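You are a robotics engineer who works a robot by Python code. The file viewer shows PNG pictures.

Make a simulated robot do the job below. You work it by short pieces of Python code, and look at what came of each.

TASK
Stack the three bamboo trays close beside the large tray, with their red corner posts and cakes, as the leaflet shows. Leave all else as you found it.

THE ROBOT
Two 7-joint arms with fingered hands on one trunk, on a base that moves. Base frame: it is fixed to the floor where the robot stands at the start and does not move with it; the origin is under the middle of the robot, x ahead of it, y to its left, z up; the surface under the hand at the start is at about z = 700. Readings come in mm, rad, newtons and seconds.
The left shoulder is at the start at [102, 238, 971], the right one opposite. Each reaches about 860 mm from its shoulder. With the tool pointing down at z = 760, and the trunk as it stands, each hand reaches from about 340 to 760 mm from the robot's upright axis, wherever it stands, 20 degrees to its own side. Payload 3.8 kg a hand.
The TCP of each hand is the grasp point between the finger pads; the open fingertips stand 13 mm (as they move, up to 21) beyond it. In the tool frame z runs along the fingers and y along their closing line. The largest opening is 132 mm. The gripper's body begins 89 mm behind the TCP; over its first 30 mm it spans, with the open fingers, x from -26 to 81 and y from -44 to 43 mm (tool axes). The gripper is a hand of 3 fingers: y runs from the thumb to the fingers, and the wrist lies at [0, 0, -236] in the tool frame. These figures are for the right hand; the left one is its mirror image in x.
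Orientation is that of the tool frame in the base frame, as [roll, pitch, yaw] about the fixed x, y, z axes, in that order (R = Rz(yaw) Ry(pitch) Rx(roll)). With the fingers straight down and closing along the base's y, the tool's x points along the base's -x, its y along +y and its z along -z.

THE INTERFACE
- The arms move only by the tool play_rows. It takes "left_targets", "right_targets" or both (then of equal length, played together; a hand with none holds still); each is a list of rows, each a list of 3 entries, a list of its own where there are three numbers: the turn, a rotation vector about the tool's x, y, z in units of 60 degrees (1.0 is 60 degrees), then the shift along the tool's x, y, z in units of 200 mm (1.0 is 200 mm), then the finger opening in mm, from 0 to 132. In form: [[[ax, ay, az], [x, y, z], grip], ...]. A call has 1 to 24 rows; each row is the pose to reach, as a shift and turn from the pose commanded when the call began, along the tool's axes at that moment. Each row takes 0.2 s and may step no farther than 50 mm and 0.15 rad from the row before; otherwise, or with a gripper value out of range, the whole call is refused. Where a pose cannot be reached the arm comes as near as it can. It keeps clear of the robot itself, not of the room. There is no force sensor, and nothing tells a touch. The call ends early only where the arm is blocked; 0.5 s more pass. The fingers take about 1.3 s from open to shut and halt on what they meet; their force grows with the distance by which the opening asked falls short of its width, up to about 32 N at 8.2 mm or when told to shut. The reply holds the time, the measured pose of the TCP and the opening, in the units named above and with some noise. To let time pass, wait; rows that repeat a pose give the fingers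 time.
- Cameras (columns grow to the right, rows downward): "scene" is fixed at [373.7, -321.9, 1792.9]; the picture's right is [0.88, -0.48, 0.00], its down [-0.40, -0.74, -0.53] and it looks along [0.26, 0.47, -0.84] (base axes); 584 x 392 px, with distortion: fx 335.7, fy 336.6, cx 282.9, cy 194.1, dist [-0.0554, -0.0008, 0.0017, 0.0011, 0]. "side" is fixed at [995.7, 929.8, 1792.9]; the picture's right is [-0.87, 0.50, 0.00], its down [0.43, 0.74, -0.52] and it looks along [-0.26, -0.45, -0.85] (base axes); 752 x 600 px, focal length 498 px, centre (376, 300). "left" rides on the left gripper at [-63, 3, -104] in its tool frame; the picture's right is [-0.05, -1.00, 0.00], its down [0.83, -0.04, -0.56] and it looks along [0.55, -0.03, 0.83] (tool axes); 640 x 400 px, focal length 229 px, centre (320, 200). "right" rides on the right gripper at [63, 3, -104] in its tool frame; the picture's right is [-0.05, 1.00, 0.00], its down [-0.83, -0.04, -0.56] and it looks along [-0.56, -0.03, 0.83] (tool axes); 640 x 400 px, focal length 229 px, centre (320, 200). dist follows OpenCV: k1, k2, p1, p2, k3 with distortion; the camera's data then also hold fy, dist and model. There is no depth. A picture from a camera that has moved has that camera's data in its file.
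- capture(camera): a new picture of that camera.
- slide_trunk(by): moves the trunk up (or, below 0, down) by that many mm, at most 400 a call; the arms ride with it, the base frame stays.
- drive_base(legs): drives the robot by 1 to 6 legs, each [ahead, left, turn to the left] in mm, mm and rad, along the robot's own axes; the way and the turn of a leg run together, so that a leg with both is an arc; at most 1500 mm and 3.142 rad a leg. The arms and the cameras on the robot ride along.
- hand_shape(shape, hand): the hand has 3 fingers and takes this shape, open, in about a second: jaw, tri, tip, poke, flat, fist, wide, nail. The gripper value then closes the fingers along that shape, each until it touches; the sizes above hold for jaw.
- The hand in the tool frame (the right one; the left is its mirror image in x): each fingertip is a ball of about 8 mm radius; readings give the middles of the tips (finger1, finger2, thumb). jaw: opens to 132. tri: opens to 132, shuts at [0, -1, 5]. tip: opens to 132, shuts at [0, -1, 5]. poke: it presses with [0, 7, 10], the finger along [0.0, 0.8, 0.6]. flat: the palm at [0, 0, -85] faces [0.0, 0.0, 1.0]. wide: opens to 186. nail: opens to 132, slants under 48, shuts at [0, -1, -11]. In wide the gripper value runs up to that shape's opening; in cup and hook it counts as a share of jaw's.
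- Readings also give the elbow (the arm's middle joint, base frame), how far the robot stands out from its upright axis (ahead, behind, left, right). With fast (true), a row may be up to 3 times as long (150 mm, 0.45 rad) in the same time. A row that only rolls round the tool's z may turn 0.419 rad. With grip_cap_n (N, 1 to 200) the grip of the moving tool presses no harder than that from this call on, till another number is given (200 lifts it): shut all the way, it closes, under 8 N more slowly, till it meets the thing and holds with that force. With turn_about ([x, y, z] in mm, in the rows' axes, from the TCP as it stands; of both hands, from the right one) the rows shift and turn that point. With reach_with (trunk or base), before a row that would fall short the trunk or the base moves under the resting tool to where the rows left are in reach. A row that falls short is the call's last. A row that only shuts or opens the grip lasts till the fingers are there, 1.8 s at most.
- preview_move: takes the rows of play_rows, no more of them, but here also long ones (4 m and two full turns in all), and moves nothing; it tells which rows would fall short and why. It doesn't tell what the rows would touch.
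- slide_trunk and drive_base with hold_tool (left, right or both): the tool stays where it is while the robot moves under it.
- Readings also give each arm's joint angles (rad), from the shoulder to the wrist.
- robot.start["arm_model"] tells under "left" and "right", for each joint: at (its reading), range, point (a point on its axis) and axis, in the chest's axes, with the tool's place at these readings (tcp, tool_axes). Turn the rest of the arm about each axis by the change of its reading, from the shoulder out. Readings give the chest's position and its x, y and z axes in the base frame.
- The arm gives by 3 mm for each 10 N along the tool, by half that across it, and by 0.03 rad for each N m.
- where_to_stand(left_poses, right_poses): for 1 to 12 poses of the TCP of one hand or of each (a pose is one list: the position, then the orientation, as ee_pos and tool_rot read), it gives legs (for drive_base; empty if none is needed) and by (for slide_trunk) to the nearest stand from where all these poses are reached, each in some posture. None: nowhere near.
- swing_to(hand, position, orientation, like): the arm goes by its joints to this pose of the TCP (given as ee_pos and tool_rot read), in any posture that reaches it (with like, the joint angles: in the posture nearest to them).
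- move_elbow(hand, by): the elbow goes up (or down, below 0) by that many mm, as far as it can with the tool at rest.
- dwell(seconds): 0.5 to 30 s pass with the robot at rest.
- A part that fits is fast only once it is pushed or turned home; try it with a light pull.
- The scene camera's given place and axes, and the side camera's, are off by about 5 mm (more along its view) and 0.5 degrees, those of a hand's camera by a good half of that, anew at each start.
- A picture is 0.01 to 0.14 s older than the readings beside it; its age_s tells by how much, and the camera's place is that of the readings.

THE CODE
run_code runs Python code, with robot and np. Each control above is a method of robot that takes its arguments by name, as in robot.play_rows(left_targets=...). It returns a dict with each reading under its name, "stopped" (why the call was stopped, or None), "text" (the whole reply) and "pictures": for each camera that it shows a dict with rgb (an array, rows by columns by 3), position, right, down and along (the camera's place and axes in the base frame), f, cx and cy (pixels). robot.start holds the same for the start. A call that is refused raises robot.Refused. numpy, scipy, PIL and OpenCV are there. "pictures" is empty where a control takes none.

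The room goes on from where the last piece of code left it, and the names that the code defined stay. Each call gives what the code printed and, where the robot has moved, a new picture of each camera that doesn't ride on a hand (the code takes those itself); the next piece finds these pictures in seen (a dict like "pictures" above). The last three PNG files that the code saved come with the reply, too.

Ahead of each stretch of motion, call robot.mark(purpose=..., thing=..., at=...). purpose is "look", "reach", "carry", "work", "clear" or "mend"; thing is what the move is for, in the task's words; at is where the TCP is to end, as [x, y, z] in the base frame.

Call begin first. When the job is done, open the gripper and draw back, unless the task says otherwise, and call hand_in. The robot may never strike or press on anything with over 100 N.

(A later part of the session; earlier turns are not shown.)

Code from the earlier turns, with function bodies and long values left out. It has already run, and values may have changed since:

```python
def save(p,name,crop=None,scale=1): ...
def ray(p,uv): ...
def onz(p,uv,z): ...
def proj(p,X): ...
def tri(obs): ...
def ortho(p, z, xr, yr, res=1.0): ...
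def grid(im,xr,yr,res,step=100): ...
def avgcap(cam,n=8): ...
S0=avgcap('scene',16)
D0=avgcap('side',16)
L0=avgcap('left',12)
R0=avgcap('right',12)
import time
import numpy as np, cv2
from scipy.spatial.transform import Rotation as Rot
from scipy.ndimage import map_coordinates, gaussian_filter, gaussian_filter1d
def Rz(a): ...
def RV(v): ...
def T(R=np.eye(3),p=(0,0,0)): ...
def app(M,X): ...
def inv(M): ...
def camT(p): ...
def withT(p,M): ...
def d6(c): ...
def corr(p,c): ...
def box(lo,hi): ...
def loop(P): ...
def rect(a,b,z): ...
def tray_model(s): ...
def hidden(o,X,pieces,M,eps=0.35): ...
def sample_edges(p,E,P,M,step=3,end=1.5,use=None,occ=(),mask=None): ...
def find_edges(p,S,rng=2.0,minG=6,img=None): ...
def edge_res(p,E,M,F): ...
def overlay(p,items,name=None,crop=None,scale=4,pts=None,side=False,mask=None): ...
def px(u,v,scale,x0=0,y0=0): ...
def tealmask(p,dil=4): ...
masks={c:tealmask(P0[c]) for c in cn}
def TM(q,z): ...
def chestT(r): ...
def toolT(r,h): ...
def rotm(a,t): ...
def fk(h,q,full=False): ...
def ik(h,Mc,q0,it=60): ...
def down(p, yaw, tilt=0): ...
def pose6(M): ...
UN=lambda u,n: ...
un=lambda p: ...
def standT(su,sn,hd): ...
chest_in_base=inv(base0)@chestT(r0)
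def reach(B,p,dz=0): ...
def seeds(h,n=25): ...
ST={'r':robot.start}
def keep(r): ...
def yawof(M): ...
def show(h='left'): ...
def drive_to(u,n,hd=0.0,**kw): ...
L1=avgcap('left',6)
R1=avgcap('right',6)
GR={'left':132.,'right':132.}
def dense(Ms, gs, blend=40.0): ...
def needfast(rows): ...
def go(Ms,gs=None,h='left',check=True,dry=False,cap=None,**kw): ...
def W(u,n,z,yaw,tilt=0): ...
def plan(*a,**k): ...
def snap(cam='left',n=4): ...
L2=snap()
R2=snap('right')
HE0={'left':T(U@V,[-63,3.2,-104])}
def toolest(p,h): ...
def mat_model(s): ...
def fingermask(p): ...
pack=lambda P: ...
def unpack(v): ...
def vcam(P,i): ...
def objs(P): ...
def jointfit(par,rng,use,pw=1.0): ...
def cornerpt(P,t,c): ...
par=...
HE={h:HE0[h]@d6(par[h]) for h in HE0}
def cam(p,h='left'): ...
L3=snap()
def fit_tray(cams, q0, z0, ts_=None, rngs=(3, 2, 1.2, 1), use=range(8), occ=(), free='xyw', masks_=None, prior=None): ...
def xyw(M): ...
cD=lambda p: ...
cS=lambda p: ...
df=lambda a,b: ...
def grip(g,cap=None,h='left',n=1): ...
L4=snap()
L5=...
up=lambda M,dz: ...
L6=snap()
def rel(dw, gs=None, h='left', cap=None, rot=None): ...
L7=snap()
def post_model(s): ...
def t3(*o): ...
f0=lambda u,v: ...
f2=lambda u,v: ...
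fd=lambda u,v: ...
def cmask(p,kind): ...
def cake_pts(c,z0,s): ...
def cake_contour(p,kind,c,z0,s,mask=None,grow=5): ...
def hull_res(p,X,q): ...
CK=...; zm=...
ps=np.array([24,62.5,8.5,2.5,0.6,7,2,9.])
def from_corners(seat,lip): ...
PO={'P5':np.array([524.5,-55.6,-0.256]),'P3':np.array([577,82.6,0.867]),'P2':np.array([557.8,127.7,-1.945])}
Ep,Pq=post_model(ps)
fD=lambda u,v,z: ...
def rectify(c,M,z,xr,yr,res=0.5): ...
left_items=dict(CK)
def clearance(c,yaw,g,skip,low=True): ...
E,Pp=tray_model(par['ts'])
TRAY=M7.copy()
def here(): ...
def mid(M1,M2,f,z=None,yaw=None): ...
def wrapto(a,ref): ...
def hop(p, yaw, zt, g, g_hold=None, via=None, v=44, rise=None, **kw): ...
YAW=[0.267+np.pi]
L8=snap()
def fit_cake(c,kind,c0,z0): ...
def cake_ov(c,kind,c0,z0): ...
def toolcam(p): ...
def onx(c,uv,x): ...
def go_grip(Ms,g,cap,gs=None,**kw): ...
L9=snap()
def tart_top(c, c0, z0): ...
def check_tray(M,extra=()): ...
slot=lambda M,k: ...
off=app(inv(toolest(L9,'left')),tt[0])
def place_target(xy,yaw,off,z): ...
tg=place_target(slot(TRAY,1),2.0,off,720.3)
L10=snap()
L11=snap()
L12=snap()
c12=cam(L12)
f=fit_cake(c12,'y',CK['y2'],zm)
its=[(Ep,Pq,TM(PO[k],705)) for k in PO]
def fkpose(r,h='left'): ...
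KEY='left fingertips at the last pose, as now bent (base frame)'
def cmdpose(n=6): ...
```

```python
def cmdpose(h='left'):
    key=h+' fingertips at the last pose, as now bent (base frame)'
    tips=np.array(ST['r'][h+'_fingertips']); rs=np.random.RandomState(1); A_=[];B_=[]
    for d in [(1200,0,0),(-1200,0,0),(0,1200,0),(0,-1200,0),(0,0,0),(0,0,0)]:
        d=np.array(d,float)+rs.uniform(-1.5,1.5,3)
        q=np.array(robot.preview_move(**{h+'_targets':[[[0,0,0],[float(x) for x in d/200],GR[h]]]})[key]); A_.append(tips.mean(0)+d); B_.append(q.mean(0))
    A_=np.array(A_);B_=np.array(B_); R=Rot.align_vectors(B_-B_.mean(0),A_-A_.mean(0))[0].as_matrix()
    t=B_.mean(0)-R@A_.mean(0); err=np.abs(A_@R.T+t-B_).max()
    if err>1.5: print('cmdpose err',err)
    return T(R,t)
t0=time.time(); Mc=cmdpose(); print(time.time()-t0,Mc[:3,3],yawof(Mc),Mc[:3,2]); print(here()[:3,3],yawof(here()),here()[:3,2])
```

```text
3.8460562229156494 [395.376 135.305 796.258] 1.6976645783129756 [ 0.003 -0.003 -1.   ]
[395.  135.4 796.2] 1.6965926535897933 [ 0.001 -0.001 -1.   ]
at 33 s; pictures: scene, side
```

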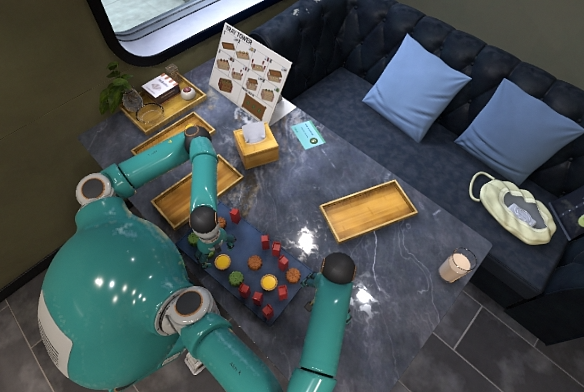

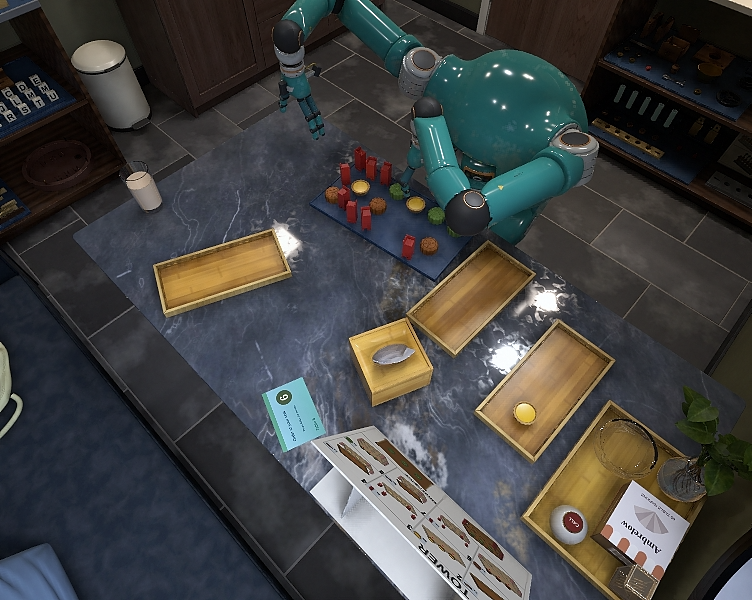

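```python
CMD=[Mc]
def rowT(q): return T(RV(np.array(q[0])*np.pi/3),np.array(q[1])*200)
def run(rows,cap=None,check=True,**kw):
    if check:
        pv=robot.preview_move(left_targets=rows)
        if 'every row is in reach' not in pv['text']: raise RuntimeError(pv['text'])
    a=dict(left_targets=rows,**kw)
    if needfast(rows): a['fast']=True
    if cap: a['grip_cap_n']=cap
    r=keep(robot.play_rows(**a)); GR['left']=rows[-1][2]
    CMD[0]=cmdpose() if r.get('stopped') else CMD[0]@rowT(rows[-1])
    M=here(); e=M[:3,3]-CMD[0][:3,3]; er=Rot.from_matrix(M[:3,:3]@CMD[0][:3,:3].T).as_rotvec()*1000
    print('t',r['time'],'cmd',CMD[0][:3,3].round(1),'yaw %.3f'%yawof(CMD[0]),'err',e.round(1),er.round(0),'grip',r['left_grip_width'],'q',np.round(r['left_joint angles'],2),'chest z',r['chest position'][2])
    return r
def mkrows(Ms,gs=None,**kw):
    rows,poses=plan('left',Ms,gs,M0=CMD[0],**kw)
    if len(rows)>24: kw['N']=24; rows,poses=plan('left',Ms,gs,M0=CMD[0],**kw)
    return rows
def go(Ms,gs=None,dry=False,cap=None,then=None,**kw):
    rows=mkrows(Ms,gs,**kw)
    if then is not None: rows=rows+[[rows[-1][0],rows[-1][1],float(then)]]
    if dry: print(len(rows),'rows fast',needfast(rows),robot.preview_move(left_targets=rows)['text']); return
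    return run(rows,cap)
def rel(dw,gs=None,cap=None,rot=None):
    R=CMD[0][:3,:3]; gs=[GR['left']]*len(dw) if gs is None else gs; rot=[np.zeros(3)]*len(dw) if rot is None else rot
    return run([[[float(x) for x in R.T@np.array(w,float)/(np.pi/3)],[float(x) for x in R.T@np.array(d,float)/200],float(g)] for d,g,w in zip(dw,gs,rot)],cap,check=False)
def grip(g,cap=None): return run([[[0,0,0],[0,0,0],float(g)]],cap,check=False)
def hop(p,yaw,zt,g,via=None,v=44,**kw):
    y0=YAW[0]; p0=CMD[0][:3,3]; p=np.array(p,float)
    pts=[np.r_[p0[:2],zt]]+[np.r_[w[:2],zt if len(w)<3 else w[2]] for w in (via or [])]+[np.r_[p[:2],zt]]
    sl=np.r_[0,np.cumsum([np.linalg.norm(pts[i+1]-pts[i])+1e-6 for i in range(len(pts)-1)])]; Ms=[];gs=[]; g0=GR['left']
    for i in range(len(pts)-1):
        nsub=int(abs(yaw-y0)*(sl[i+1]-sl[i])/sl[-1]/2.5)+1
        for j in range(nsub):
            f=(sl[i]+(sl[i+1]-sl[i])*j/nsub)/sl[-1]; Ms.append(down(pts[i]+(pts[i+1]-pts[i])*j/nsub,y0+(yaw-y0)*f)); gs.append(g0+(g-g0)*f)
    Ms.append(down(pts[-1],yaw)); gs.append(g)
    if zt-p0[2]<2: Ms=Ms[1:]; gs=gs[1:]
    if zt-p[2]>2: Ms.append(down(p,yaw)); gs.append(g)
    r=go(Ms,gs,v=v,**{'blend':45,**kw})
    if not kw.get('dry'): YAW[0]=yaw
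    return r
def snap(cam='left',n=3):
    p=avgcap(cam,n); p['r']={k:v for k,v in ST['r'].items() if k!='pictures'}; p['cmd']=CMD[0].copy(); return p
_toolest=toolest
def toolest(p,h='left'):
    M=_toolest(p,h)
    if h=='left' and 'cmd' in p and np.linalg.norm(p['cmd'][:3,3]-M[:3,3])<3: M[:3,3]=0.6*M[:3,3]+0.4*p['cmd'][:3,3]
    return M
c=f[0]+[0.2,0]
robot.mark(purpose='reach',thing='yellow tart',at=[float(c[0]),float(c[1]),722])
go([down(np.r_[c,770],YAW[0]),down(np.r_[c,722],YAW[0])],then=35,cap=6,v=28,blend=12)
L13=snap(); tt=tart_top(cam(L13),c,727); off=app(inv(toolest(L13)),tt[0]); print(tt,'rim in tool',off); save(L13,'a.png',scale=1.5)
if 38<ST['r']['left_grip_width']<50 and np.abs(off[:2]).max()<5:
    check_tray(TRAY)
    tg=place_target(slot(TRAY,0),2.3,off,720.5)
    robot.mark(purpose='carry',thing='yellow tart',at=[float(x) for x in tg])
    hop(tg,2.3,815,GR['left'],via=[UN(500,300)]); del left_items['y2']
    L14=snap(); overlay(cam(L14),[(E,Pp,TRAY)],'b.png',scale=2)
```

```text
t 35.2 cmd [400.3 135.8 722. ] yaw 1.700 err [-0.1 -0.1  2.2] [-5.  5. -5.] grip 43.4 q [ 2.12  0.39 -1.37  2.13 -1.63  1.55  2.05] chest z 976.3
(array([398.31 , 136.946, 728.892]), 142, np.float64(0.5258005591992259)) rim in tool [-1.368  1.713 -5.602]
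side camera: tray [431.796 749.193 700.068   0.267] (260, 0.11) shift [ 0.062 -1.128  0.     0.   ]
t 39.4 cmd [433.9 750.4 720.5] yaw 2.300 err [ 0.7  1.3 -1.5] [-3. -0. -1.] grip 42.2 q [ 1.42  1.86 -1.09  1.68 -1.35  1.27  0.68] chest z 980.1
at 39 s; pictures: scene, side, a.png, b.png
```

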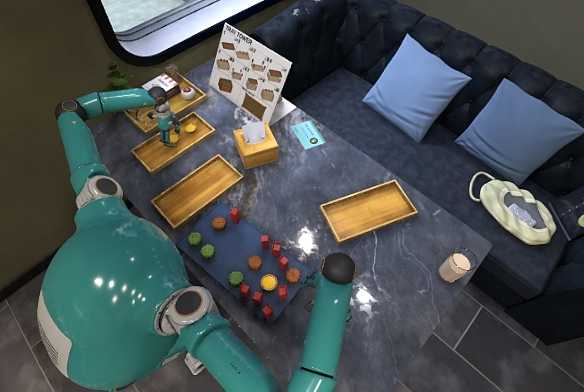

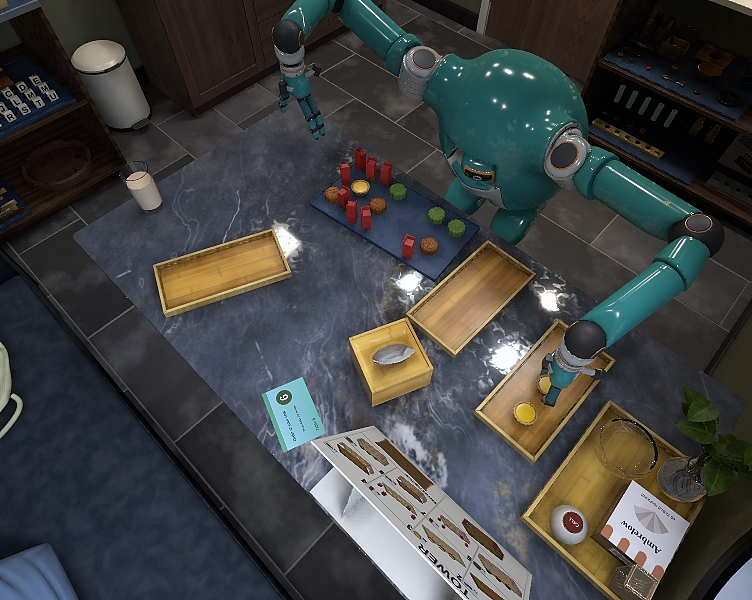

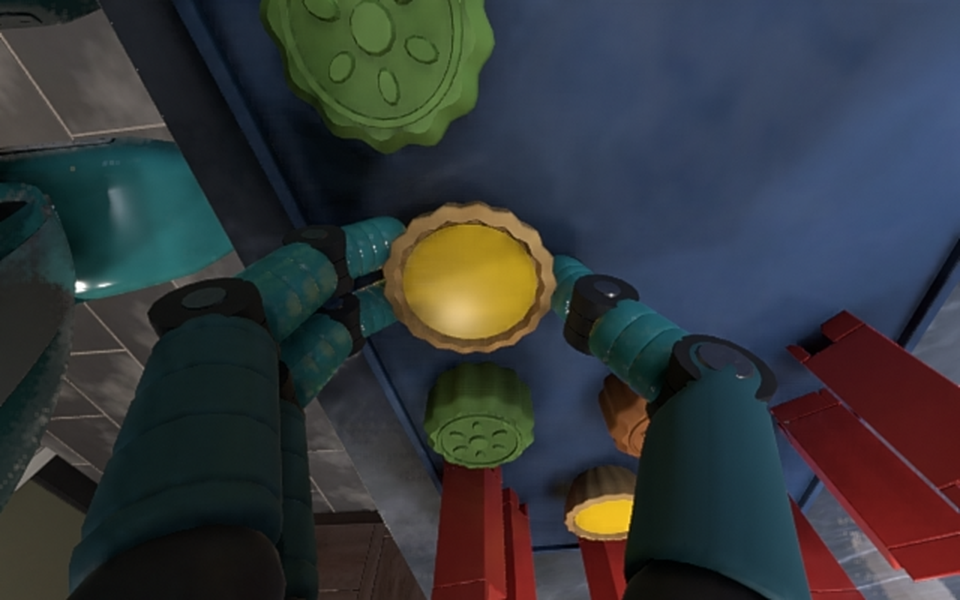

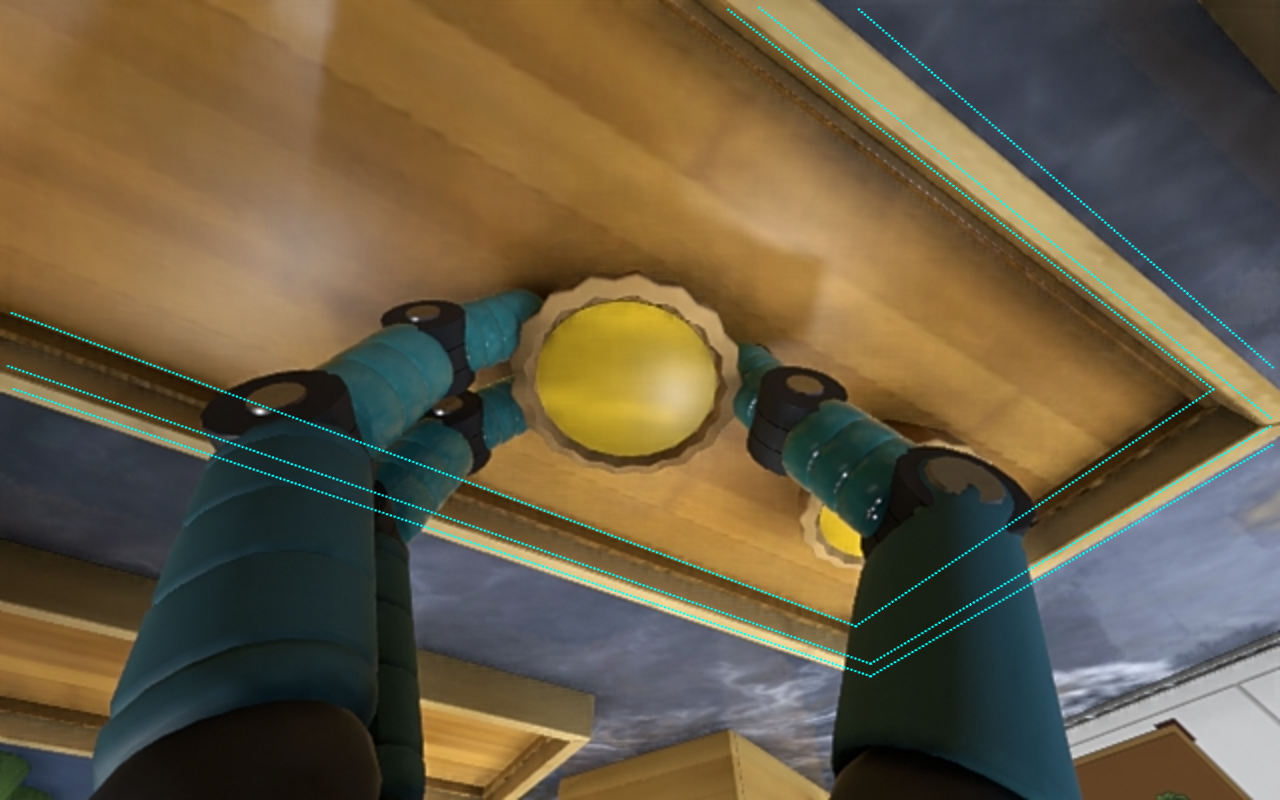

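```python
robot.mark(purpose='clear',thing='yellow tart',at=[434,750,720])
grip(66); L15=snap(); D15=avgcap('side',4)
from scipy.sparse import lil_matrix
def cakemask(c,lst,grow=3):
    m=np.zeros(c['rgb'].shape[:2],np.uint8)
    for xy,z0,r in lst:
        X=cake_pts(np.array(xy),z0,[r,r,25])
        if ((X-c['position'])@c['along']).min()<20: continue
        cv2.fillConvexPoly(m,cv2.convexHull(np.round(proj(c,X)).astype(np.int32)),1)
    return cv2.dilate(m,np.ones((2*grow+1,2*grow+1),np.uint8))>0
PK=sorted(PO)
B={'HL':par['left'].copy(),'HR':par['right'].copy(),'D':par['D'].copy(),'S':par['S'].copy(),'KL':np.zeros(3),'ts':par['ts'].copy(),'zt':par['zt'].copy(),'A0':par['A'].copy(),'B':par['B'].copy(),'C':par['C'].copy(),'A1':xyw(TRAY)[[0,1,3]],
   'M':par['M'].copy(),'ms':par['ms'].copy(),'ps':ps.copy(),'zm':np.array([705.])}
for k in PK: B[k]=PO[k].copy()
base_objs=['B','C','M']+PK
VW=[('left',L0,['A0']),('left',L1,['A0']),('left',L2,['A0']),('left',L3,[]),('left',L7,['A1']),('left',L8,[]),('left',L9,[]),('left',L10,['A1']),('left',L11,['A1']),('left',L12,[]),('left',L13,[]),('left',L15,['A1']),
    ('right',R0,[]),('right',R1,[]),('right',R2,[]),('D',D0,['A0']),('D',D15,['A1']),('S',S0,['A0'])]
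for i in range(len(VW)): B['v%d'%i]=np.zeros(6)
def bcam(P,i):
    h,p,_=VW[i]
    if h=='left':
        c=withT(p,TEs[i]@d6(P['v%d'%i])@HE0[h]@d6(P['HL'])); c['f']=p['f']+P['KL'][0]; c['cx']=p['cx']+P['KL'][1]; c['cy']=p['cy']+P['KL'][2]; return c
    if h=='right': return withT(p,TEs[i]@d6(P['v%d'%i])@HE0[h]@d6(P['HR']))
    return corr(p,P[h])
def bobj(P,k):
    if k[0]=='P': return post_model(P['ps'])+(TM(P[k],P['zm'][0]),)
    if k=='M': return tray_model(P['ms'])+(TM(P[k],P['zt'][0]),)
    return tray_model(P['ts'])+(TM(P[k],P['zt'][0]),)
TEs=[toolest(p,h) if h in HE0 else None for h,p,_ in VW]
ckl=[(v,705,28 if k[0]=='y' else 24) for k,v in CK.items()]
VM=[]
for i,(h,p,_) in enumerate(VW):
    c=bcam(B,i); m=fingermask(p) if h!='S' else masks['S']; cm=(cmask(p,'y')|cmask(p,'g'))&cakemask(c,ckl+[(slot(TRAY,k),704,28) for k in (0,1)])
    VM.append(m|(cv2.dilate(cm.astype(np.uint8),np.ones((3,3),np.uint8))>0))
def bundle(B,rng,usetray=range(8),usepost=range(10),fix=(),rngp=None):
    bk=[k for k in B if k not in fix]; ix={};n=0
    for k in bk: ix[k]=np.arange(n,n+len(B[k])); n+=len(B[k])
    un_=lambda v:{**B,**{k:v[ix[k]] for k in bk}}
    Fs=[]
    for i,(h,p,ex) in enumerate(VW):
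        c=bcam(B,i); O={k:bobj(B,k) for k in base_objs+ex}
        for k,(E_,P_,M_) in O.items():
            if k[0]=='P' and h=='S': continue
            occ=[(O[j][1],O[j][2]) for j in O if j!=k and j!='M' and np.linalg.norm(O[j][2][:3,3]-M_[:3,3])<400]
            S_=sample_edges(c,E_,P_,M_,step=4 if k[0]=='P' else 9,use=usepost if k[0]=='P' else (range(4) if k=='M' else usetray),mask=VM[i],occ=occ)
            if len(S_)==0: continue
            F=find_edges(c,S_,(rngp or rng) if k[0]=='P' else rng,4 if k=='M' else 6)
            if len(F)>2: Fs.append((i,k,F))
    pri={'HL':(0,[3,3,6,5,5,5]),'HR':(0,[3,3,6,5,5,5]),'D':(0,[5,5,10,9,9,9]),'S':(0,[5,5,10,9,9,9]),'KL':(np.array([0,-.25,-.25]),[.02,.1,.1]),'ts':(B['ts'],1),'ms':(B['ms'],1),'ps':(B['ps'],0.5),'zm':(B['zm'],1)}
    for k in bk:
        if k[0]=='v': pri[k]=(0,np.array([.6,.6,.6,1,1,1])/3)
        elif k[0]=='P': pri[k]=(B[k],[5,5,.3])
    pri={k:v for k,v in pri.items() if k in bk}
    def res(v):
        P=un_(v); cs={};os_={};r=[]
        for i,k,F in Fs:
            if i not in cs: cs[i]=bcam(P,i)
            if k not in os_: os_[k]=bobj(P,k)
            x=edge_res(cs[i],os_[k][0],os_[k][2],F)/0.4; r.append(np.sign(x)*np.sqrt(2*(np.sqrt(1+x*x)-1)))
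        return np.concatenate(r+[(P[k]-m)/np.array(s) for k,(m,s) in pri.items()])
    v0=np.concatenate([B[k] for k in bk]); Sp=lil_matrix((len(res(v0)),n),dtype=int); r_=0
    for i,k,F in Fs:
        h=VW[i][0]; dep=[k,'v%d'%i]+{'left':['HL','KL'],'right':['HR'],'D':['D'],'S':['S']}[h]+(['ps','zm'] if k[0]=='P' else ['zt','ms' if k=='M' else 'ts'])
        for d in dep:
            if d in ix: Sp[r_:r_+len(F),ix[d]]=1
        r_+=len(F)
    for k in pri: Sp[r_:r_+len(ix[k]),ix[k]]=1; r_+=len(ix[k])
    from scipy.optimize._numdiff import approx_derivative,group_columns
    grp=group_columns(Sp.tocsc()); v=v0.copy()
    for it in range(5):
        r=res(v); J=approx_derivative(res,v,method='2-point',abs_step=1e-4,sparsity=(Sp,grp),f0=r).toarray(); H=J.T@J
        v=v-np.linalg.solve(H+1e-6*np.eye(n),J.T@r)
    r=res(v); print(rng,len(r),'med px',round(np.median(np.abs(r))*0.4,3))
    return un_(v)
t0=time.time()
B=bundle(B,5,usetray=range(4),rngp=3,fix=('ps','KL'))
print(time.time()-t0)
B=bundle(B,3,rngp=2.5,fix=('ps','KL')); B=bundle(B,2,fix=('KL',)); 
for k in B: print(k,B[k])
```

```text
t 40.9 cmd [433.9 750.4 720.5] yaw 2.300 err [ 0.6  0.8 -1.6] [-3. -0. -1.] grip 71.6 q [ 1.42  1.86 -1.09  1.68 -1.35  1.27  0.68] chest z 980.0
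5 3398 med px 0.209
40.25752568244934
3 4681 med px 0.203
2 4706 med px 0.181
HL [ 1.728 -1.275  7.294 -2.701 -0.282 -2.951]
HR [-0.12   1.384 -3.43   4.139  0.186 -2.895]
D [ 4.753 -4.859  5.1    0.435  0.998 -0.731]
S [ 8.014 -6.221 -6.86  -0.085  0.831  4.435]
KL [0. 0. 0.]
ts [329.282 160.816  20.017   7.275   4.2  ]
zt [698.871]
A0 [443.437 710.37    0.315]
B [432.746 461.296   0.264]
C [959.41   67.308  -0.135]
A1 [431.084 748.87    0.269]
M [466.21  125.333   0.389]
ms [225.553 438.387   7.734   3.      6.   ]
ps [24.36  61.469  8.642  2.443  0.6    7.     2.     9.   ]
zm [705.433]
P1 [508.299 269.662  -2.489]
P2 [556.323 126.124  -1.939]
P3 [576.655  82.507   0.855]
P4 [572.848  28.565   1.904]
P5 [523.579 -56.482  -0.278]
P6 [420.952   6.186   2.179]
P7 [447.026 -34.824  -2.41 ]
P8 [455.24  -86.595  -1.293]
v0 [ 0.318 -0.055  0.244 -0.07   0.136  0.299]
v1 [ 0.447  0.307 -0.217 -0.305  0.462  0.202]
v2 [-0.02  -0.175  0.115 -0.108  0.068  0.08 ]
v3 [-0.001  0.027  0.039  0.047 -0.036 -0.034]
v4 [-0.036  0.705  0.124 -0.326  0.133  0.294]
v5 [-0.503 -0.831 -0.349 -0.052 -0.843  0.024]
v6 [ 0.074 -0.275 -0.081  0.635 -0.731  0.632]
v7 [ 0.782 -1.138  0.171  0.28  -0.038 -0.471]
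v8 [-0.528  0.786  0.568 -0.06   0.214 -0.733]
v9 [-0.215  0.771  0.39  -0.271  0.739  0.215]
v10 [ 0.187  0.307 -1.037 -0.075  0.022 -0.755]
v11 [-0.506 -0.426  0.044  0.296 -0.109  0.238]
v12 [-0.654  0.719 -0.246 -0.396 -0.401  0.222]
v13 [ 0.74  -0.556  0.264  0.613  0.419  0.294]
v14 [-0.088 -0.163 -0.025 -0.212  0.002 -0.528]
v15 [0. 0. 0. 0. 0. 0.]
v16 [0. 0. 0. 0. 0. 0.]
v17 [0. 0. 0. 0. 0. 0.]
at 41 s; pictures: scene, side
```

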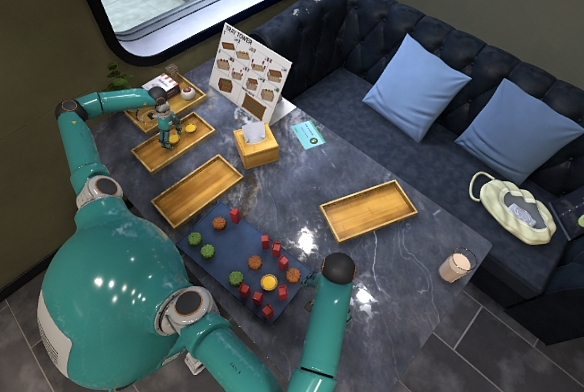

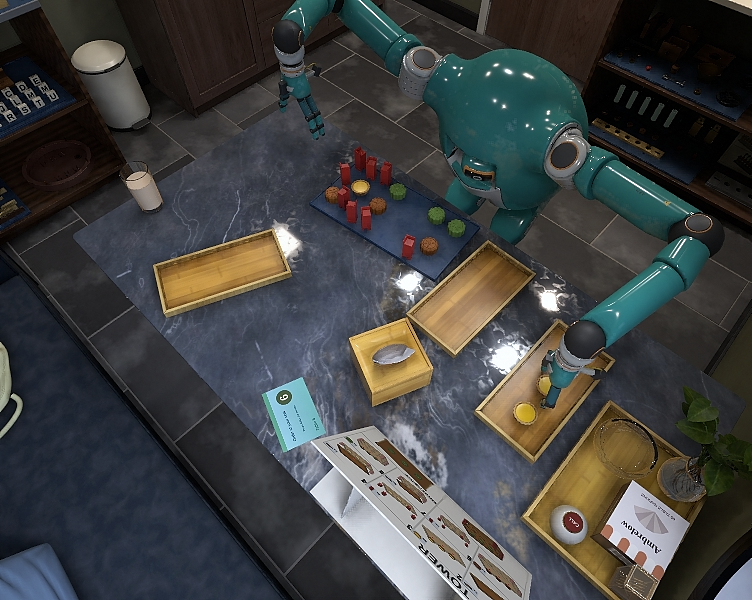

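```python
from scipy.ndimage import spline_filter
_SP={}
def find_edges(p,S,rng=2.0,minG=6,img=None):
    if len(S)==0: return np.zeros((0,7))
    src=p['rgb'] if img is None else img
    if id(src) not in _SP:
        if len(_SP)>40: _SP.clear()
        im=src.astype(float); im=im[...,None] if im.ndim==2 else im
        _SP[id(src)]=(src,[spline_filter(im[...,c],3).astype(np.float32) for c in range(im.shape[2])])
    ch=_SP[id(src)][1]
    ts=np.arange(-rng-1,rng+1.01,0.125); n=S[:,4:6]; tg=np.stack([n[:,1],-n[:,0]],1); prof=0
    for o in (-1,0,1):
        P=S[:,None,2:4]+ts[None,:,None]*n[:,None,:]+o*tg[:,None,:]
        prof=prof+np.stack([map_coordinates(c,[P[...,1],P[...,0]],order=3,mode='mirror',prefilter=False) for c in ch],-1)/3
    g=np.linalg.norm(gaussian_filter1d(prof.astype(float),3,axis=1,order=1,mode='nearest')*8,axis=-1)
    pk=(g[:,1:-1]>=g[:,:-2])&(g[:,1:-1]>g[:,2:])&(np.abs(ts[1:-1])<=rng)
    sc=np.where(pk,g[:,1:-1]*np.exp(-0.5*(ts[1:-1]/(0.8*rng))**2),0)
    j=sc.argmax(1)+1; r=np.arange(len(S)); G=g[r,j]
    den=g[r,j-1]-2*G+g[r,j+1]; off=ts[j]+0.125*0.5*(g[r,j-1]-g[r,j+1])/np.where(np.abs(den)>1e-9,den,-1e-9)
    ok=(sc.max(1)>0)&(G>minG)
    return np.c_[S[:,:2],S[:,2:4]+off[:,None]*n,n,G][ok]
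t0=time.time(); B=bundle(B,1.5); B=bundle(B,1.2); print(time.time()-t0)
for k in ['HL','KL','D','ts','zt','A1','ps','zm','ms']: print(k,B[k])
overlay(bcam(B,7),[bobj(B,'A1')],'a.png',crop=(300,0,600,310),scale=3.5)
overlay(bcam(B,10),[bobj(B,k) for k in PK],'b.png',crop=(490,190,640,400),scale=5,side=True)
overlay(bcam(B,6),[bobj(B,k) for k in PK],'c.png',crop=(260,320,440,400),scale=4,side=True)
```

```text
1.5 4668 med px 0.172
1.2 4635 med px 0.167
34.10618042945862
HL [ 1.246 -1.371  7.031 -2.404 -0.309 -3.339]
KL [ 0.007 -0.456 -0.367]
D [ 5.725 -4.845  4.885  0.663  0.318 -0.947]
ts [329.184 160.701  19.983   7.196   4.2  ]
zt [699.348]
A1 [430.712 748.736   0.27 ]
ps [24.381 61.235  8.554  2.435  0.6    7.     2.     9.   ]
zm [705.751]
ms [224.857 438.801   7.769   3.      6.   ]
at 41 s; pictures: a.png, b.png, c.png
```

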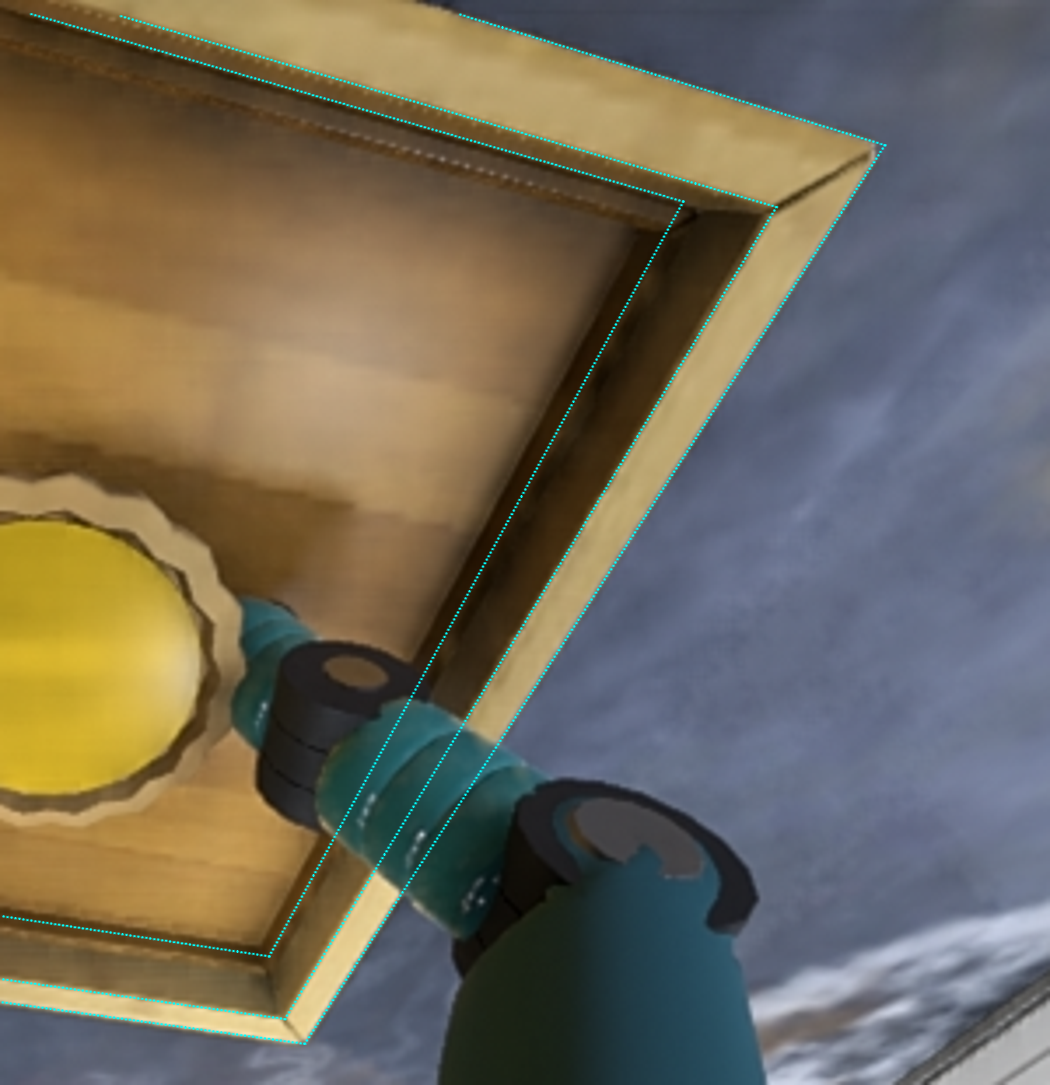

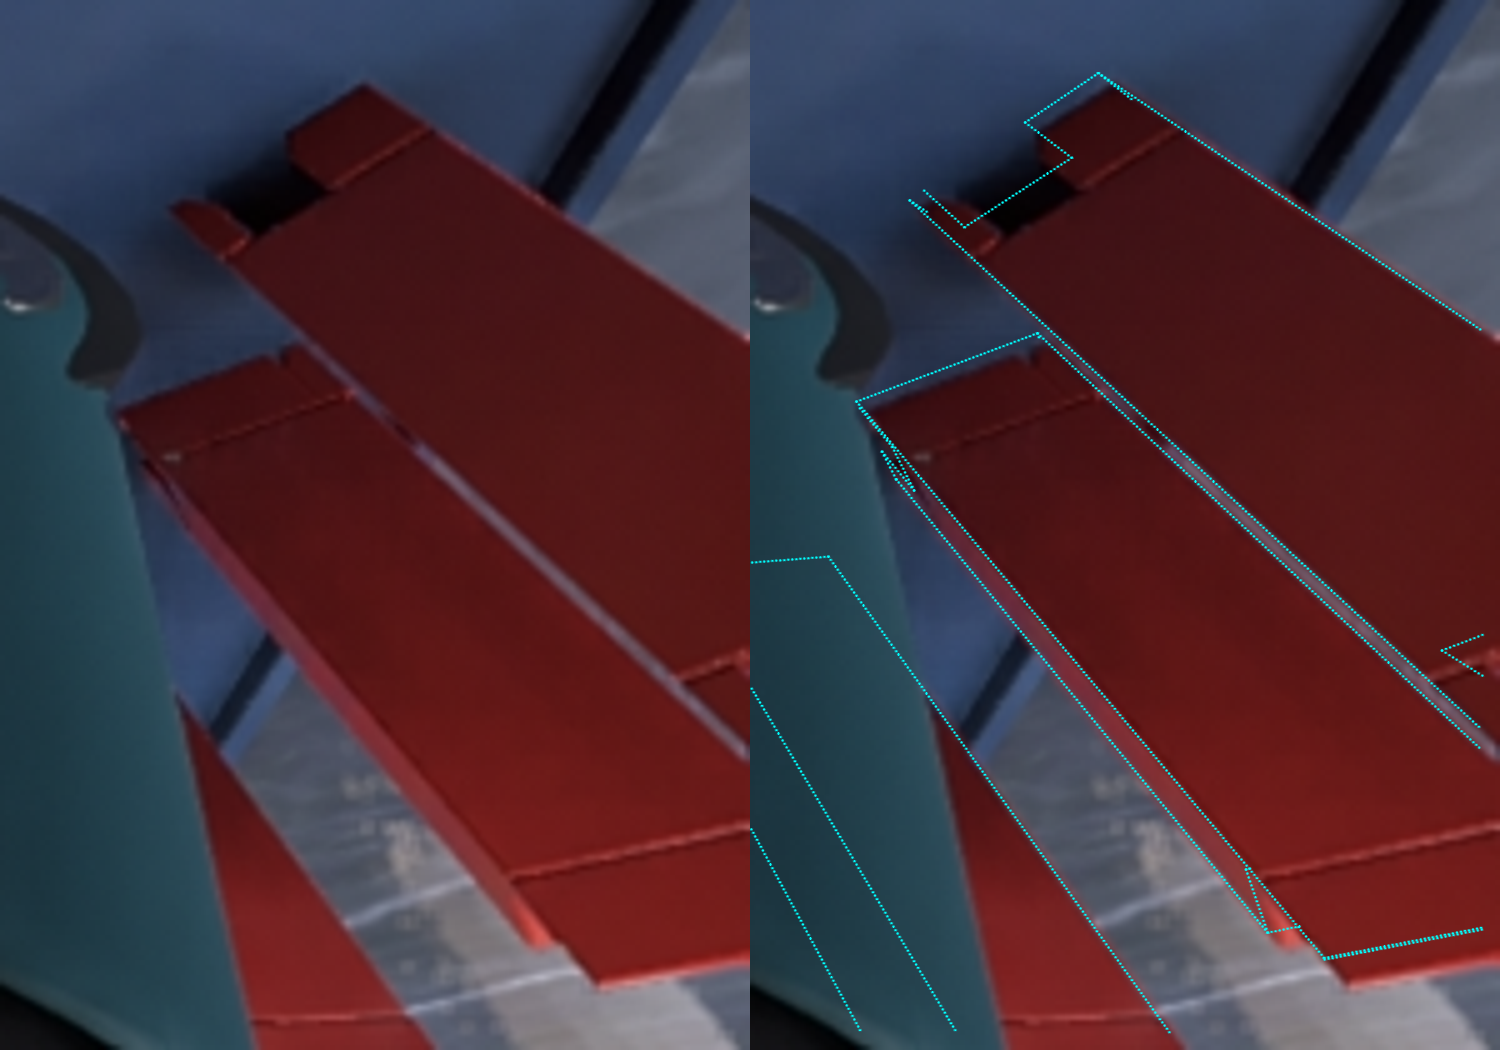

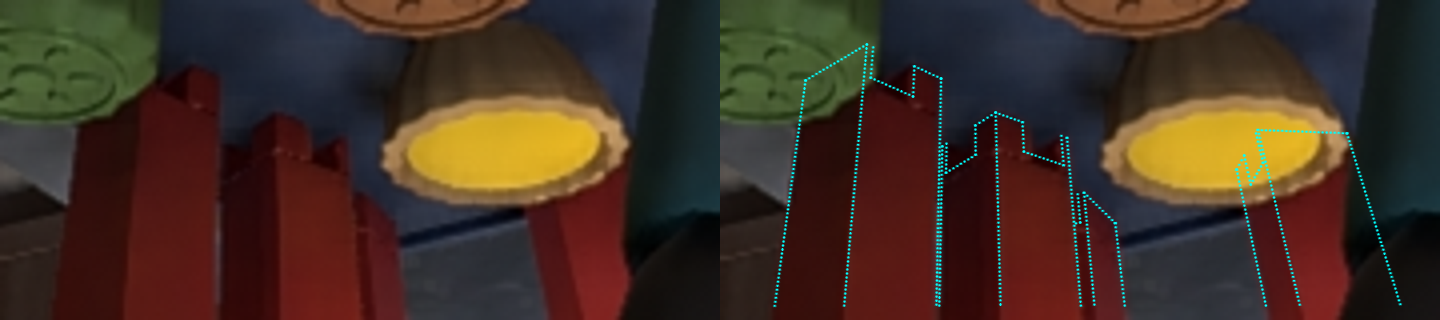

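```python
def apply_cal():
    global E,Pp,Ep,Pq,PO,TRAY
    HE['left']=HE0['left']@d6(B['HL']); HE['right']=HE0['right']@d6(B['HR']); par['D']=B['D']; par['S']=B['S']; par['ts']=B['ts']
    E,Pp=tray_model(B['ts']); Ep,Pq=post_model(B['ps']); PO={k:B[k].copy() for k in PK}
apply_cal(); TRAY=TM(B['A1'],B['zt'][0])
def kfix(c):
    c=dict(c); c['f']=229.2+B['KL'][0]; c['cx']=320+B['KL'][1]; c['cy']=200+B['KL'][2]; return c
def cam(p,h='left'):
    c=withT(p,toolest(p,h)@HE[h]); return kfix(c) if h=='left' else c
def toolcam(p): return kfix(withT(p,HE['left']))
def onplane(c,uv,M,axis,val):
    Mi=inv(M); o=app(Mi,c['position']); d=ray(c,uv)@Mi[:3,:3].T; return o+d*((val-o[axis])/d[:,axis])[:,None]
c=bcam(B,10); print(app(inv(bobj(B,'P2')[2]),c['position']),app(inv(bobj(B,'P3')[2]),c['position']))
g=lambda *L:[px(u,v,5,490,190) for u,v in L]
print(onplane(c,g((365,83),(287,133),(287,158),(330,190),(432,130),(252,238),(222,258),(168,210),(190,200),(222,208),(675,682),(745,650)),bobj(B,'P2')[2],1,-12.2))
print(onplane(c,g((365,83),(287,133),(287,158),(330,190),(432,130),(252,238),(222,258),(168,210),(190,200),(222,208),(675,682),(745,650)),bobj(B,'P2')[2],0,-12.2))
for ax,v in [(0,12.2),(1,12.2)]: print(onplane(c,g((115,412),(310,345),(158,462),(355,395),(513,882),(600,990),(745,823)),bobj(B,'P3')[2],ax,v))
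def finger_pts(g):
    # spheres (x,y,z,r) in the tool frame for an opening g
    t=g/2+8; out=[]
    for x in (-12,12):
        k=[np.array([x,t,5,8.5]),np.array([x,t+7.5+(65-g)*0.1,-18,11]),np.array([x,max(t+10.5,44)+(65-g)*0.15,-51,13.5]),np.array([x,32,-95,15])]
        for a,b in zip(k,k[1:]): out+=[a+(b-a)*s for s in np.linspace(0,1,6)]
    k=[np.array([0,-t,4,8.5]),np.array([0,-t-6-(65-g)*0.1,-18,11]),np.array([0,-t-16-(65-g)*0.22,-50,13.5]),np.array([0,-34,-92,15])]
    for a,b in zip(k,k[1:]): out+=[a+(b-a)*s for s in np.linspace(0,1,6)]
    return np.array(out)
tc=toolcam(L9); print('g42: finger DIP',onx(tc,px(410,311,2),-22),'PIP',onx(tc,px(272,396,2),-24),'thumb DIP',onx(tc,px(808,383,2),-10),'PIP',onx(tc,px(965,480,2),-12))
left_posts=dict(PO)
def clearance(p,yaw,g,skip,rise=60):
    S=finger_pts(g); best=(1e9,'')
    for dz in np.arange(0,rise+1,10):
        X=app(down(np.array(p)+[0,0,dz],yaw),S[:,:3]); r=S[:,3]
        for k,v in left_items.items():
            if k==skip: continue
            d=np.hypot(np.maximum(np.linalg.norm(X[:,:2]-v,axis=1)-(28 if k[0]=='y' else 24),0),np.maximum(X[:,2]-729,0))-r; best=min(best,(d.min(),k))
        for k,v in left_posts.items():
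            if k==skip: continue
            q=np.abs((X[:,:2]-v[:2])@Rz(v[2])[:2,:2])-12.3; d=np.hypot(np.linalg.norm(np.maximum(q,0),axis=1),np.maximum(X[:,2]-777,0))-r; best=min(best,(d.min(),k))
    return round(float(best[0]),1),best[1]
print([(round(float(a),2),)+clearance(np.r_[CK['y3'],722],a,64,'y3') for a in np.arange(-1.8,3.3,0.1)])
```

```text
[  -4.387 -178.997  115.795] [-36.405 213.962 115.795]
[[-12.282 -12.2     2.304]
 [ -3.041 -12.2     2.093]
 [ -0.877 -12.2     4.753]
 [ -1.015 -12.2    10.88 ]
 [-12.109 -12.2    11.307]
 [  8.313 -12.2    10.747]
 [ 12.197 -12.2    10.855]
 [ 12.367 -12.2     1.823]
 [  9.763 -12.2     2.349]
 [  8.011 -12.2     5.545]
 [ 12.479 -12.2    62.812]
 [  7.022 -12.2    62.475]]
[[  -12.2     -13.931     3.482]
 [  -12.2   -1147.408   775.937]
 [  -12.2    -550.203   362.917]
 [  -12.2    -565.488   358.895]
 [  -12.2     -10.235    10.076]
 [  -12.2    -281.605   180.416]
 [  -12.2    -257.577   165.233]
 [  -12.2    -256.78    168.943]
 [  -12.2    -271.094   178.433]
 [  -12.2    -284.106   185.27 ]
 [  -12.2    -256.263   140.338]
 [  -12.2    -293.214   152.306]]
[[  12.2   -191.378 -112.782]
 [  12.2     15.794    4.798]
 [  12.2   -189.711  -94.135]
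 [  12.2     12.738   11.498]
 [  12.2   -187.618   11.121]
 [  12.2   -192.276   28.54 ]
 [  12.2     -6.496   57.578]]
[[-12.212  12.2     2.019]
 [ 13.081  12.2     2.785]
 [-12.112  12.2    10.868]
 [ 12.33   12.2    11.219]
 [-11.985  12.2    63.204]
 [-12.265  12.2    72.459]
 [  8.078  12.2    62.515]]
g42: finger DIP [[-22.     45.137 -12.868]] PIP [[-24.     48.932 -46.572]] thumb DIP [[-10.    -37.315 -12.897]] PIP [[-12.    -52.535 -43.941]]
[(-1.8, 1.0, 'P6'), (-1.7, -2.5, 'P6'), (-1.6, -3.1, 'P6'), (-1.5, -3.5, 'P4'), (-1.4, -6.5, 'P7'), (-1.3, -10.9, 'P7'), (-1.2, -13.2, 'P7'), (-1.1, -13.5, 'P7'), (-1.0, -13.5, 'P7'), (-0.9, -13.5, 'P7'), (-0.8, -10.5, 'P7'), (-0.7, -5.0, 'P7'), (-0.6, -0.0, 'P7'), (-0.5, 4.6, 'P4'), (-0.4, 7.4, 'b2'), (-0.3, 5.3, 'b2'), (-0.2, 3.5, 'P5'), (-0.1, -2.0, 'P5'), (0.0, -7.5, 'P5'), (0.1, -12.8, 'P5'), (0.2, -13.5, 'P5'), (0.3, -13.5, 'P5'), (0.4, -13.5, 'P5'), (0.5, -13.5, 'P5'), (0.6, -13.5, 'P5'), (0.7, -9.1, 'P5'), (0.8, -3.6, 'P5'), (0.9, 2.0, 'P5'), (1.0, 7.6, 'P5'), (1.1, 4.3, 'P6'), (1.2, 1.6, 'P6'), (1.3, 0.9, 'P6'), (1.4, 0.5, 'P7'), (1.5, -4.0, 'P7'), (1.6, -7.0, 'P7'), (1.7, -9.1, 'P7'), (1.8, -10.7, 'P7'), (1.9, -11.9, 'P7'), (2.0, -12.5, 'P7'), (2.1, -10.9, 'P7'), (2.2, -9.7, 'P7'), (2.3, -11.2, 'P7'), (2.4, -12.1, 'P7'), (2.5, -12.6, 'P7'), (2.6, -9.2, 'P7'), (2.7, -4.0, 'P7'), (2.8, -0.8, 'P5'), (2.9, -5.9, 'P5'), (3.0, -10.8, 'P5'), (3.1, -13.5, 'P5'), (3.2, -13.5, 'P5')]
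at 41 s; pictures: none, as the robot has not moved
```

```python
def post_model(s):
    w,H,hl,tl,tt,g,go_,pg=s; a=w/2; Z=H+hl; i=a-tl; t=a-tt; o=a-go_; k=-a+pg; k0=k-2.0; o0=o+1.7; zc=3.0
    E=[([a,a,0],[a,a,Z]),([-a,a,0],[-a,a,Z]),([a,-a,0],[a,-a,Z]),([-a,-a,0],[-a,-a,H]),
       ([a,a,Z],[-a,a,Z]),([a,a,Z],[a,-a,Z]),([-a,-a,H],[i,-a,H]),([-a,-a,H],[-a,i,H]),
       ([a,a,0],[-a,a,0]),([a,a,0],[a,-a,0]),
       ([i,i,H],[i,-a,H]),([i,i,H],[-a,i,H]),
       ([t,t,Z],[t,-a,Z]),([t,t,Z],[-a,t,Z]),
       ([-a,-a,0],[k0,-a,0]),([-a,-a,0],[-a,k0,0]),
       ([k,-a,g],[o,-a,g]),([-a,k,g],[-a,o,g]),
       ([k,-a,zc],[k,-a,g]),([o,-a,zc],[o,-a,g]),([-a,k,zc],[-a,k,g]),([-a,o,zc],[-a,o,g])]
    P=[box([-a,-a,g],[a,a,H]),box([o0,-a,0],[a,a,g+1]),box([-a,o0,0],[a,a,g+1]),box([o,-a,zc],[a,a,g+1]),box([-a,o,zc],[a,a,g+1]),box([-a,-a,0],[k0,k0,g+1]),box([-a,-a,zc],[k,k,g+1])]
    sl=(tl-tt)/(hl-3.5)
    N,c=box([i,-a,H-1],[a,a,Z]); P.append((np.vstack([N,[-1,0,sl]]),np.r_[c,-i+sl*(H+3.5)]))
    N,c=box([-a,i,H-1],[a,a,Z]); P.append((np.vstack([N,[0,-1,sl]]),np.r_[c,-i+sl*(H+3.5)]))
    return np.array(E,float),P
B['ps']=np.array([24.4,60.9,9.3,4.0,1.0,8.8,4.0,11.2]); Ep,Pq=post_model(B['ps'])
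robot.mark(purpose='reach',thing='yellow tart',at=[504,-1,722])
hop(np.r_[CK['y3'],800],1.02,828,64,via=[UN(520,250)])
L16=snap(); c16=cam(L16); f=fit_cake(c16,'y',CK['y3'],zm); print(f,CK['y3'],tart_top(c16,f[0],726))
its=[(Ep,Pq,TM(PO[k],705.7)) for k in PO]
overlay(c16,its,'a.png',scale=2.4,pts=cake_ov(c16,'y',f[0],zm))
```

```text
t 45.8 cmd [504.4  -1.1 800. ] yaw 1.020 err [-2.2 -1.3  0. ] [ 2.  4. -0.] grip 64.4 q [ 2.31  0.01 -1.22  1.32 -1.53  1.66  0.99] chest z 982.6
(array([503.044,  -0.598]), 208, 0.43) [504.381  -1.142] (array([502.909,  -0.815, 726.109]), 208, np.float64(0.37499861761111786))
at 46 s; pictures: scene, side, a.png
```

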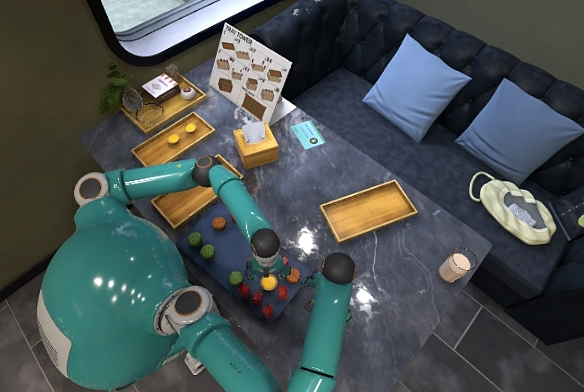

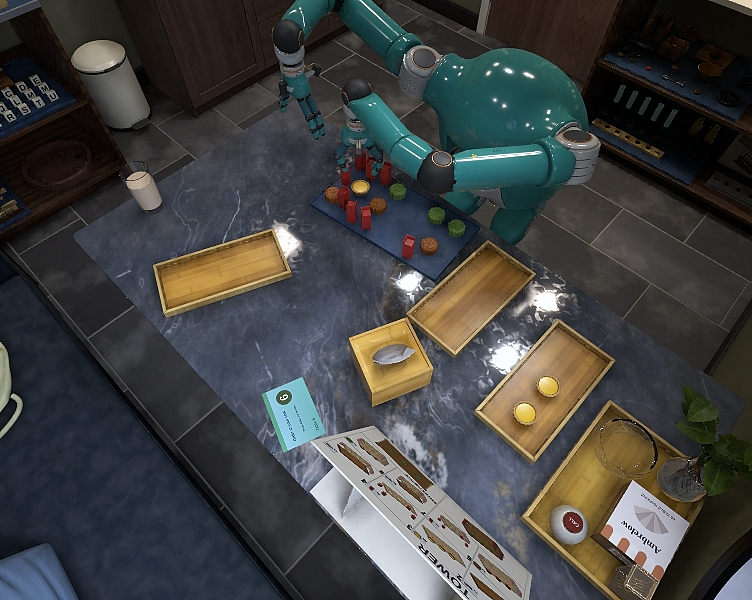

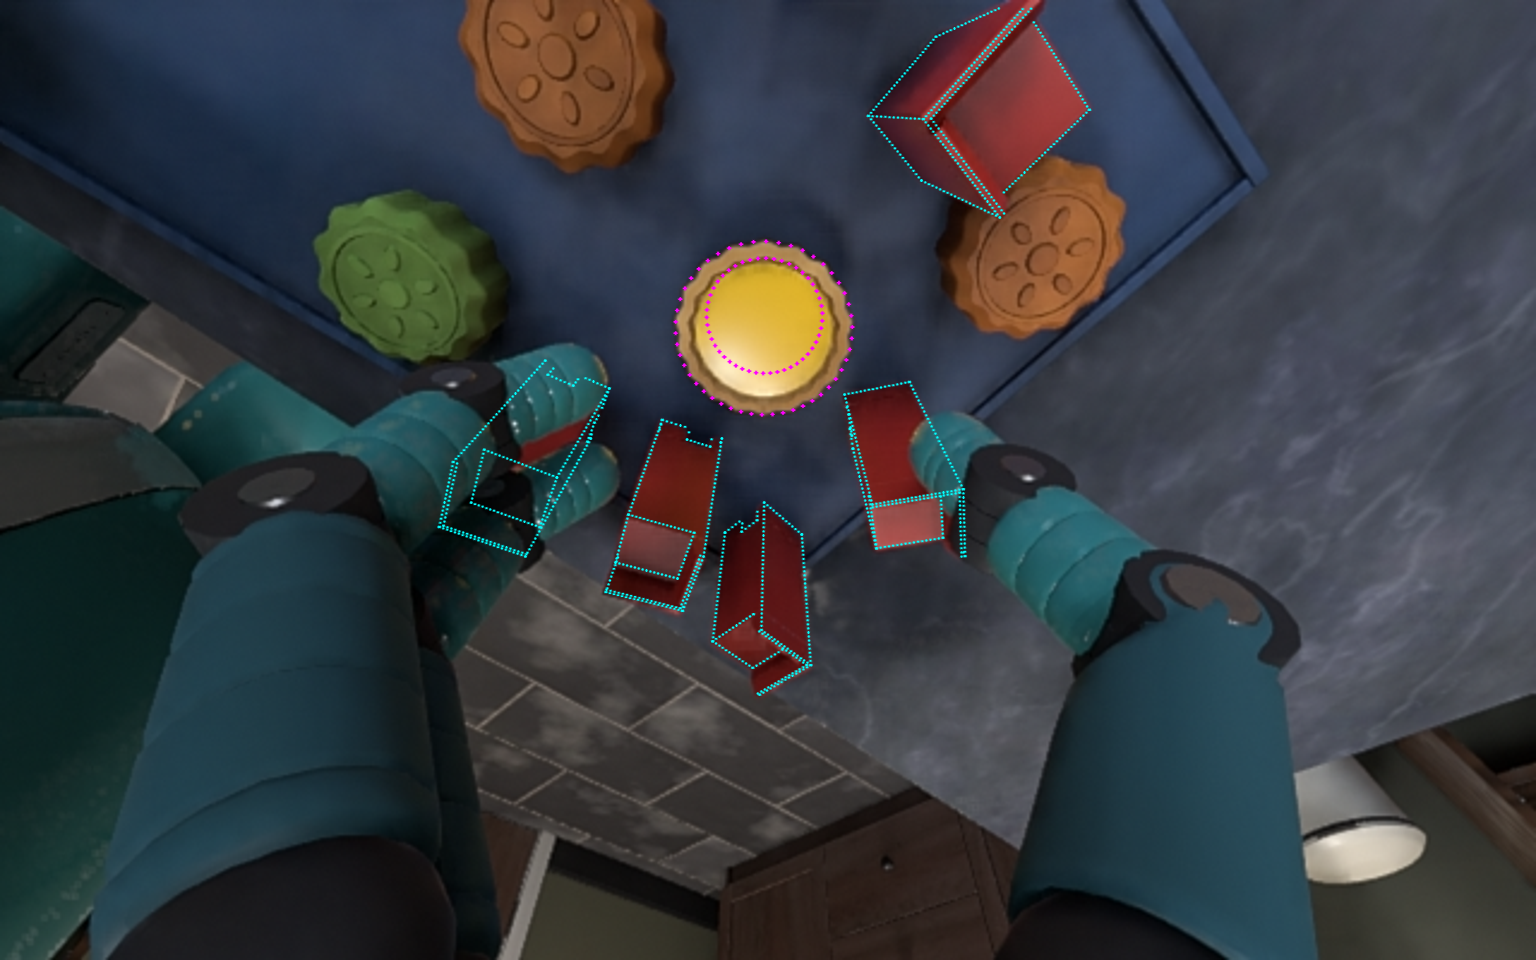

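```python
dxy=f[0]-toolest(L16)[:2,3]; c=CMD[0][:2,3]+dxy; print(dxy)
go([down(np.r_[c,775],YAW[0]),down(np.r_[c,722],YAW[0])],then=35,cap=6,v=24,blend=12)
L17=snap(); tt=tart_top(cam(L17),f[0],727); off=app(inv(toolest(L17)),tt[0]); print(tt,'rim in tool',off); overlay(cam(L17),its,'a.png',scale=2)
if 38<ST['r']['left_grip_width']<50 and np.abs(off[:2]).max()<5:
    check_tray(TRAY)
    tg=place_target(slot(TRAY,-1),2.4,off,720.8)
    robot.mark(purpose='carry',thing='yellow tart',at=[float(x) for x in tg])
    hop(tg,2.4,825,GR['left'],via=[UN(520,250)],blend=35); del left_items['y3']
    L18=snap(); overlay(cam(L18),[(E,Pp,TRAY)],'b.png',scale=2)
```

```text
[-0.029  1.102]
t 48.1 cmd [504.4  -0.  722. ] yaw 1.020 err [0.1 0.2 1.7] [0. 4. 2.] grip 42.6 q [ 2.2  -0.01 -1.34  1.32 -1.62  1.55  0.98] chest z 982.6
(array([501.928,   0.689, 727.673]), 130, np.float64(0.5766169211052187)) rim in tool [ 0.825  2.391 -4.575]
side camera: tray [430.889 748.751 699.348   0.27 ] (260, 0.05) shift [0.177 0.014 0.    0.001]
t 53.2 cmd [343.  726.6 720.8] yaw 2.400 err [-1.3  0.9 -1. ] [-0. -1.  1.] grip 41.3 q [ 1.5   2.15 -1.35  2.   -1.31  1.07  0.78] chest z 981.3
at 53 s; pictures: scene, side, a.png, b.png
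```

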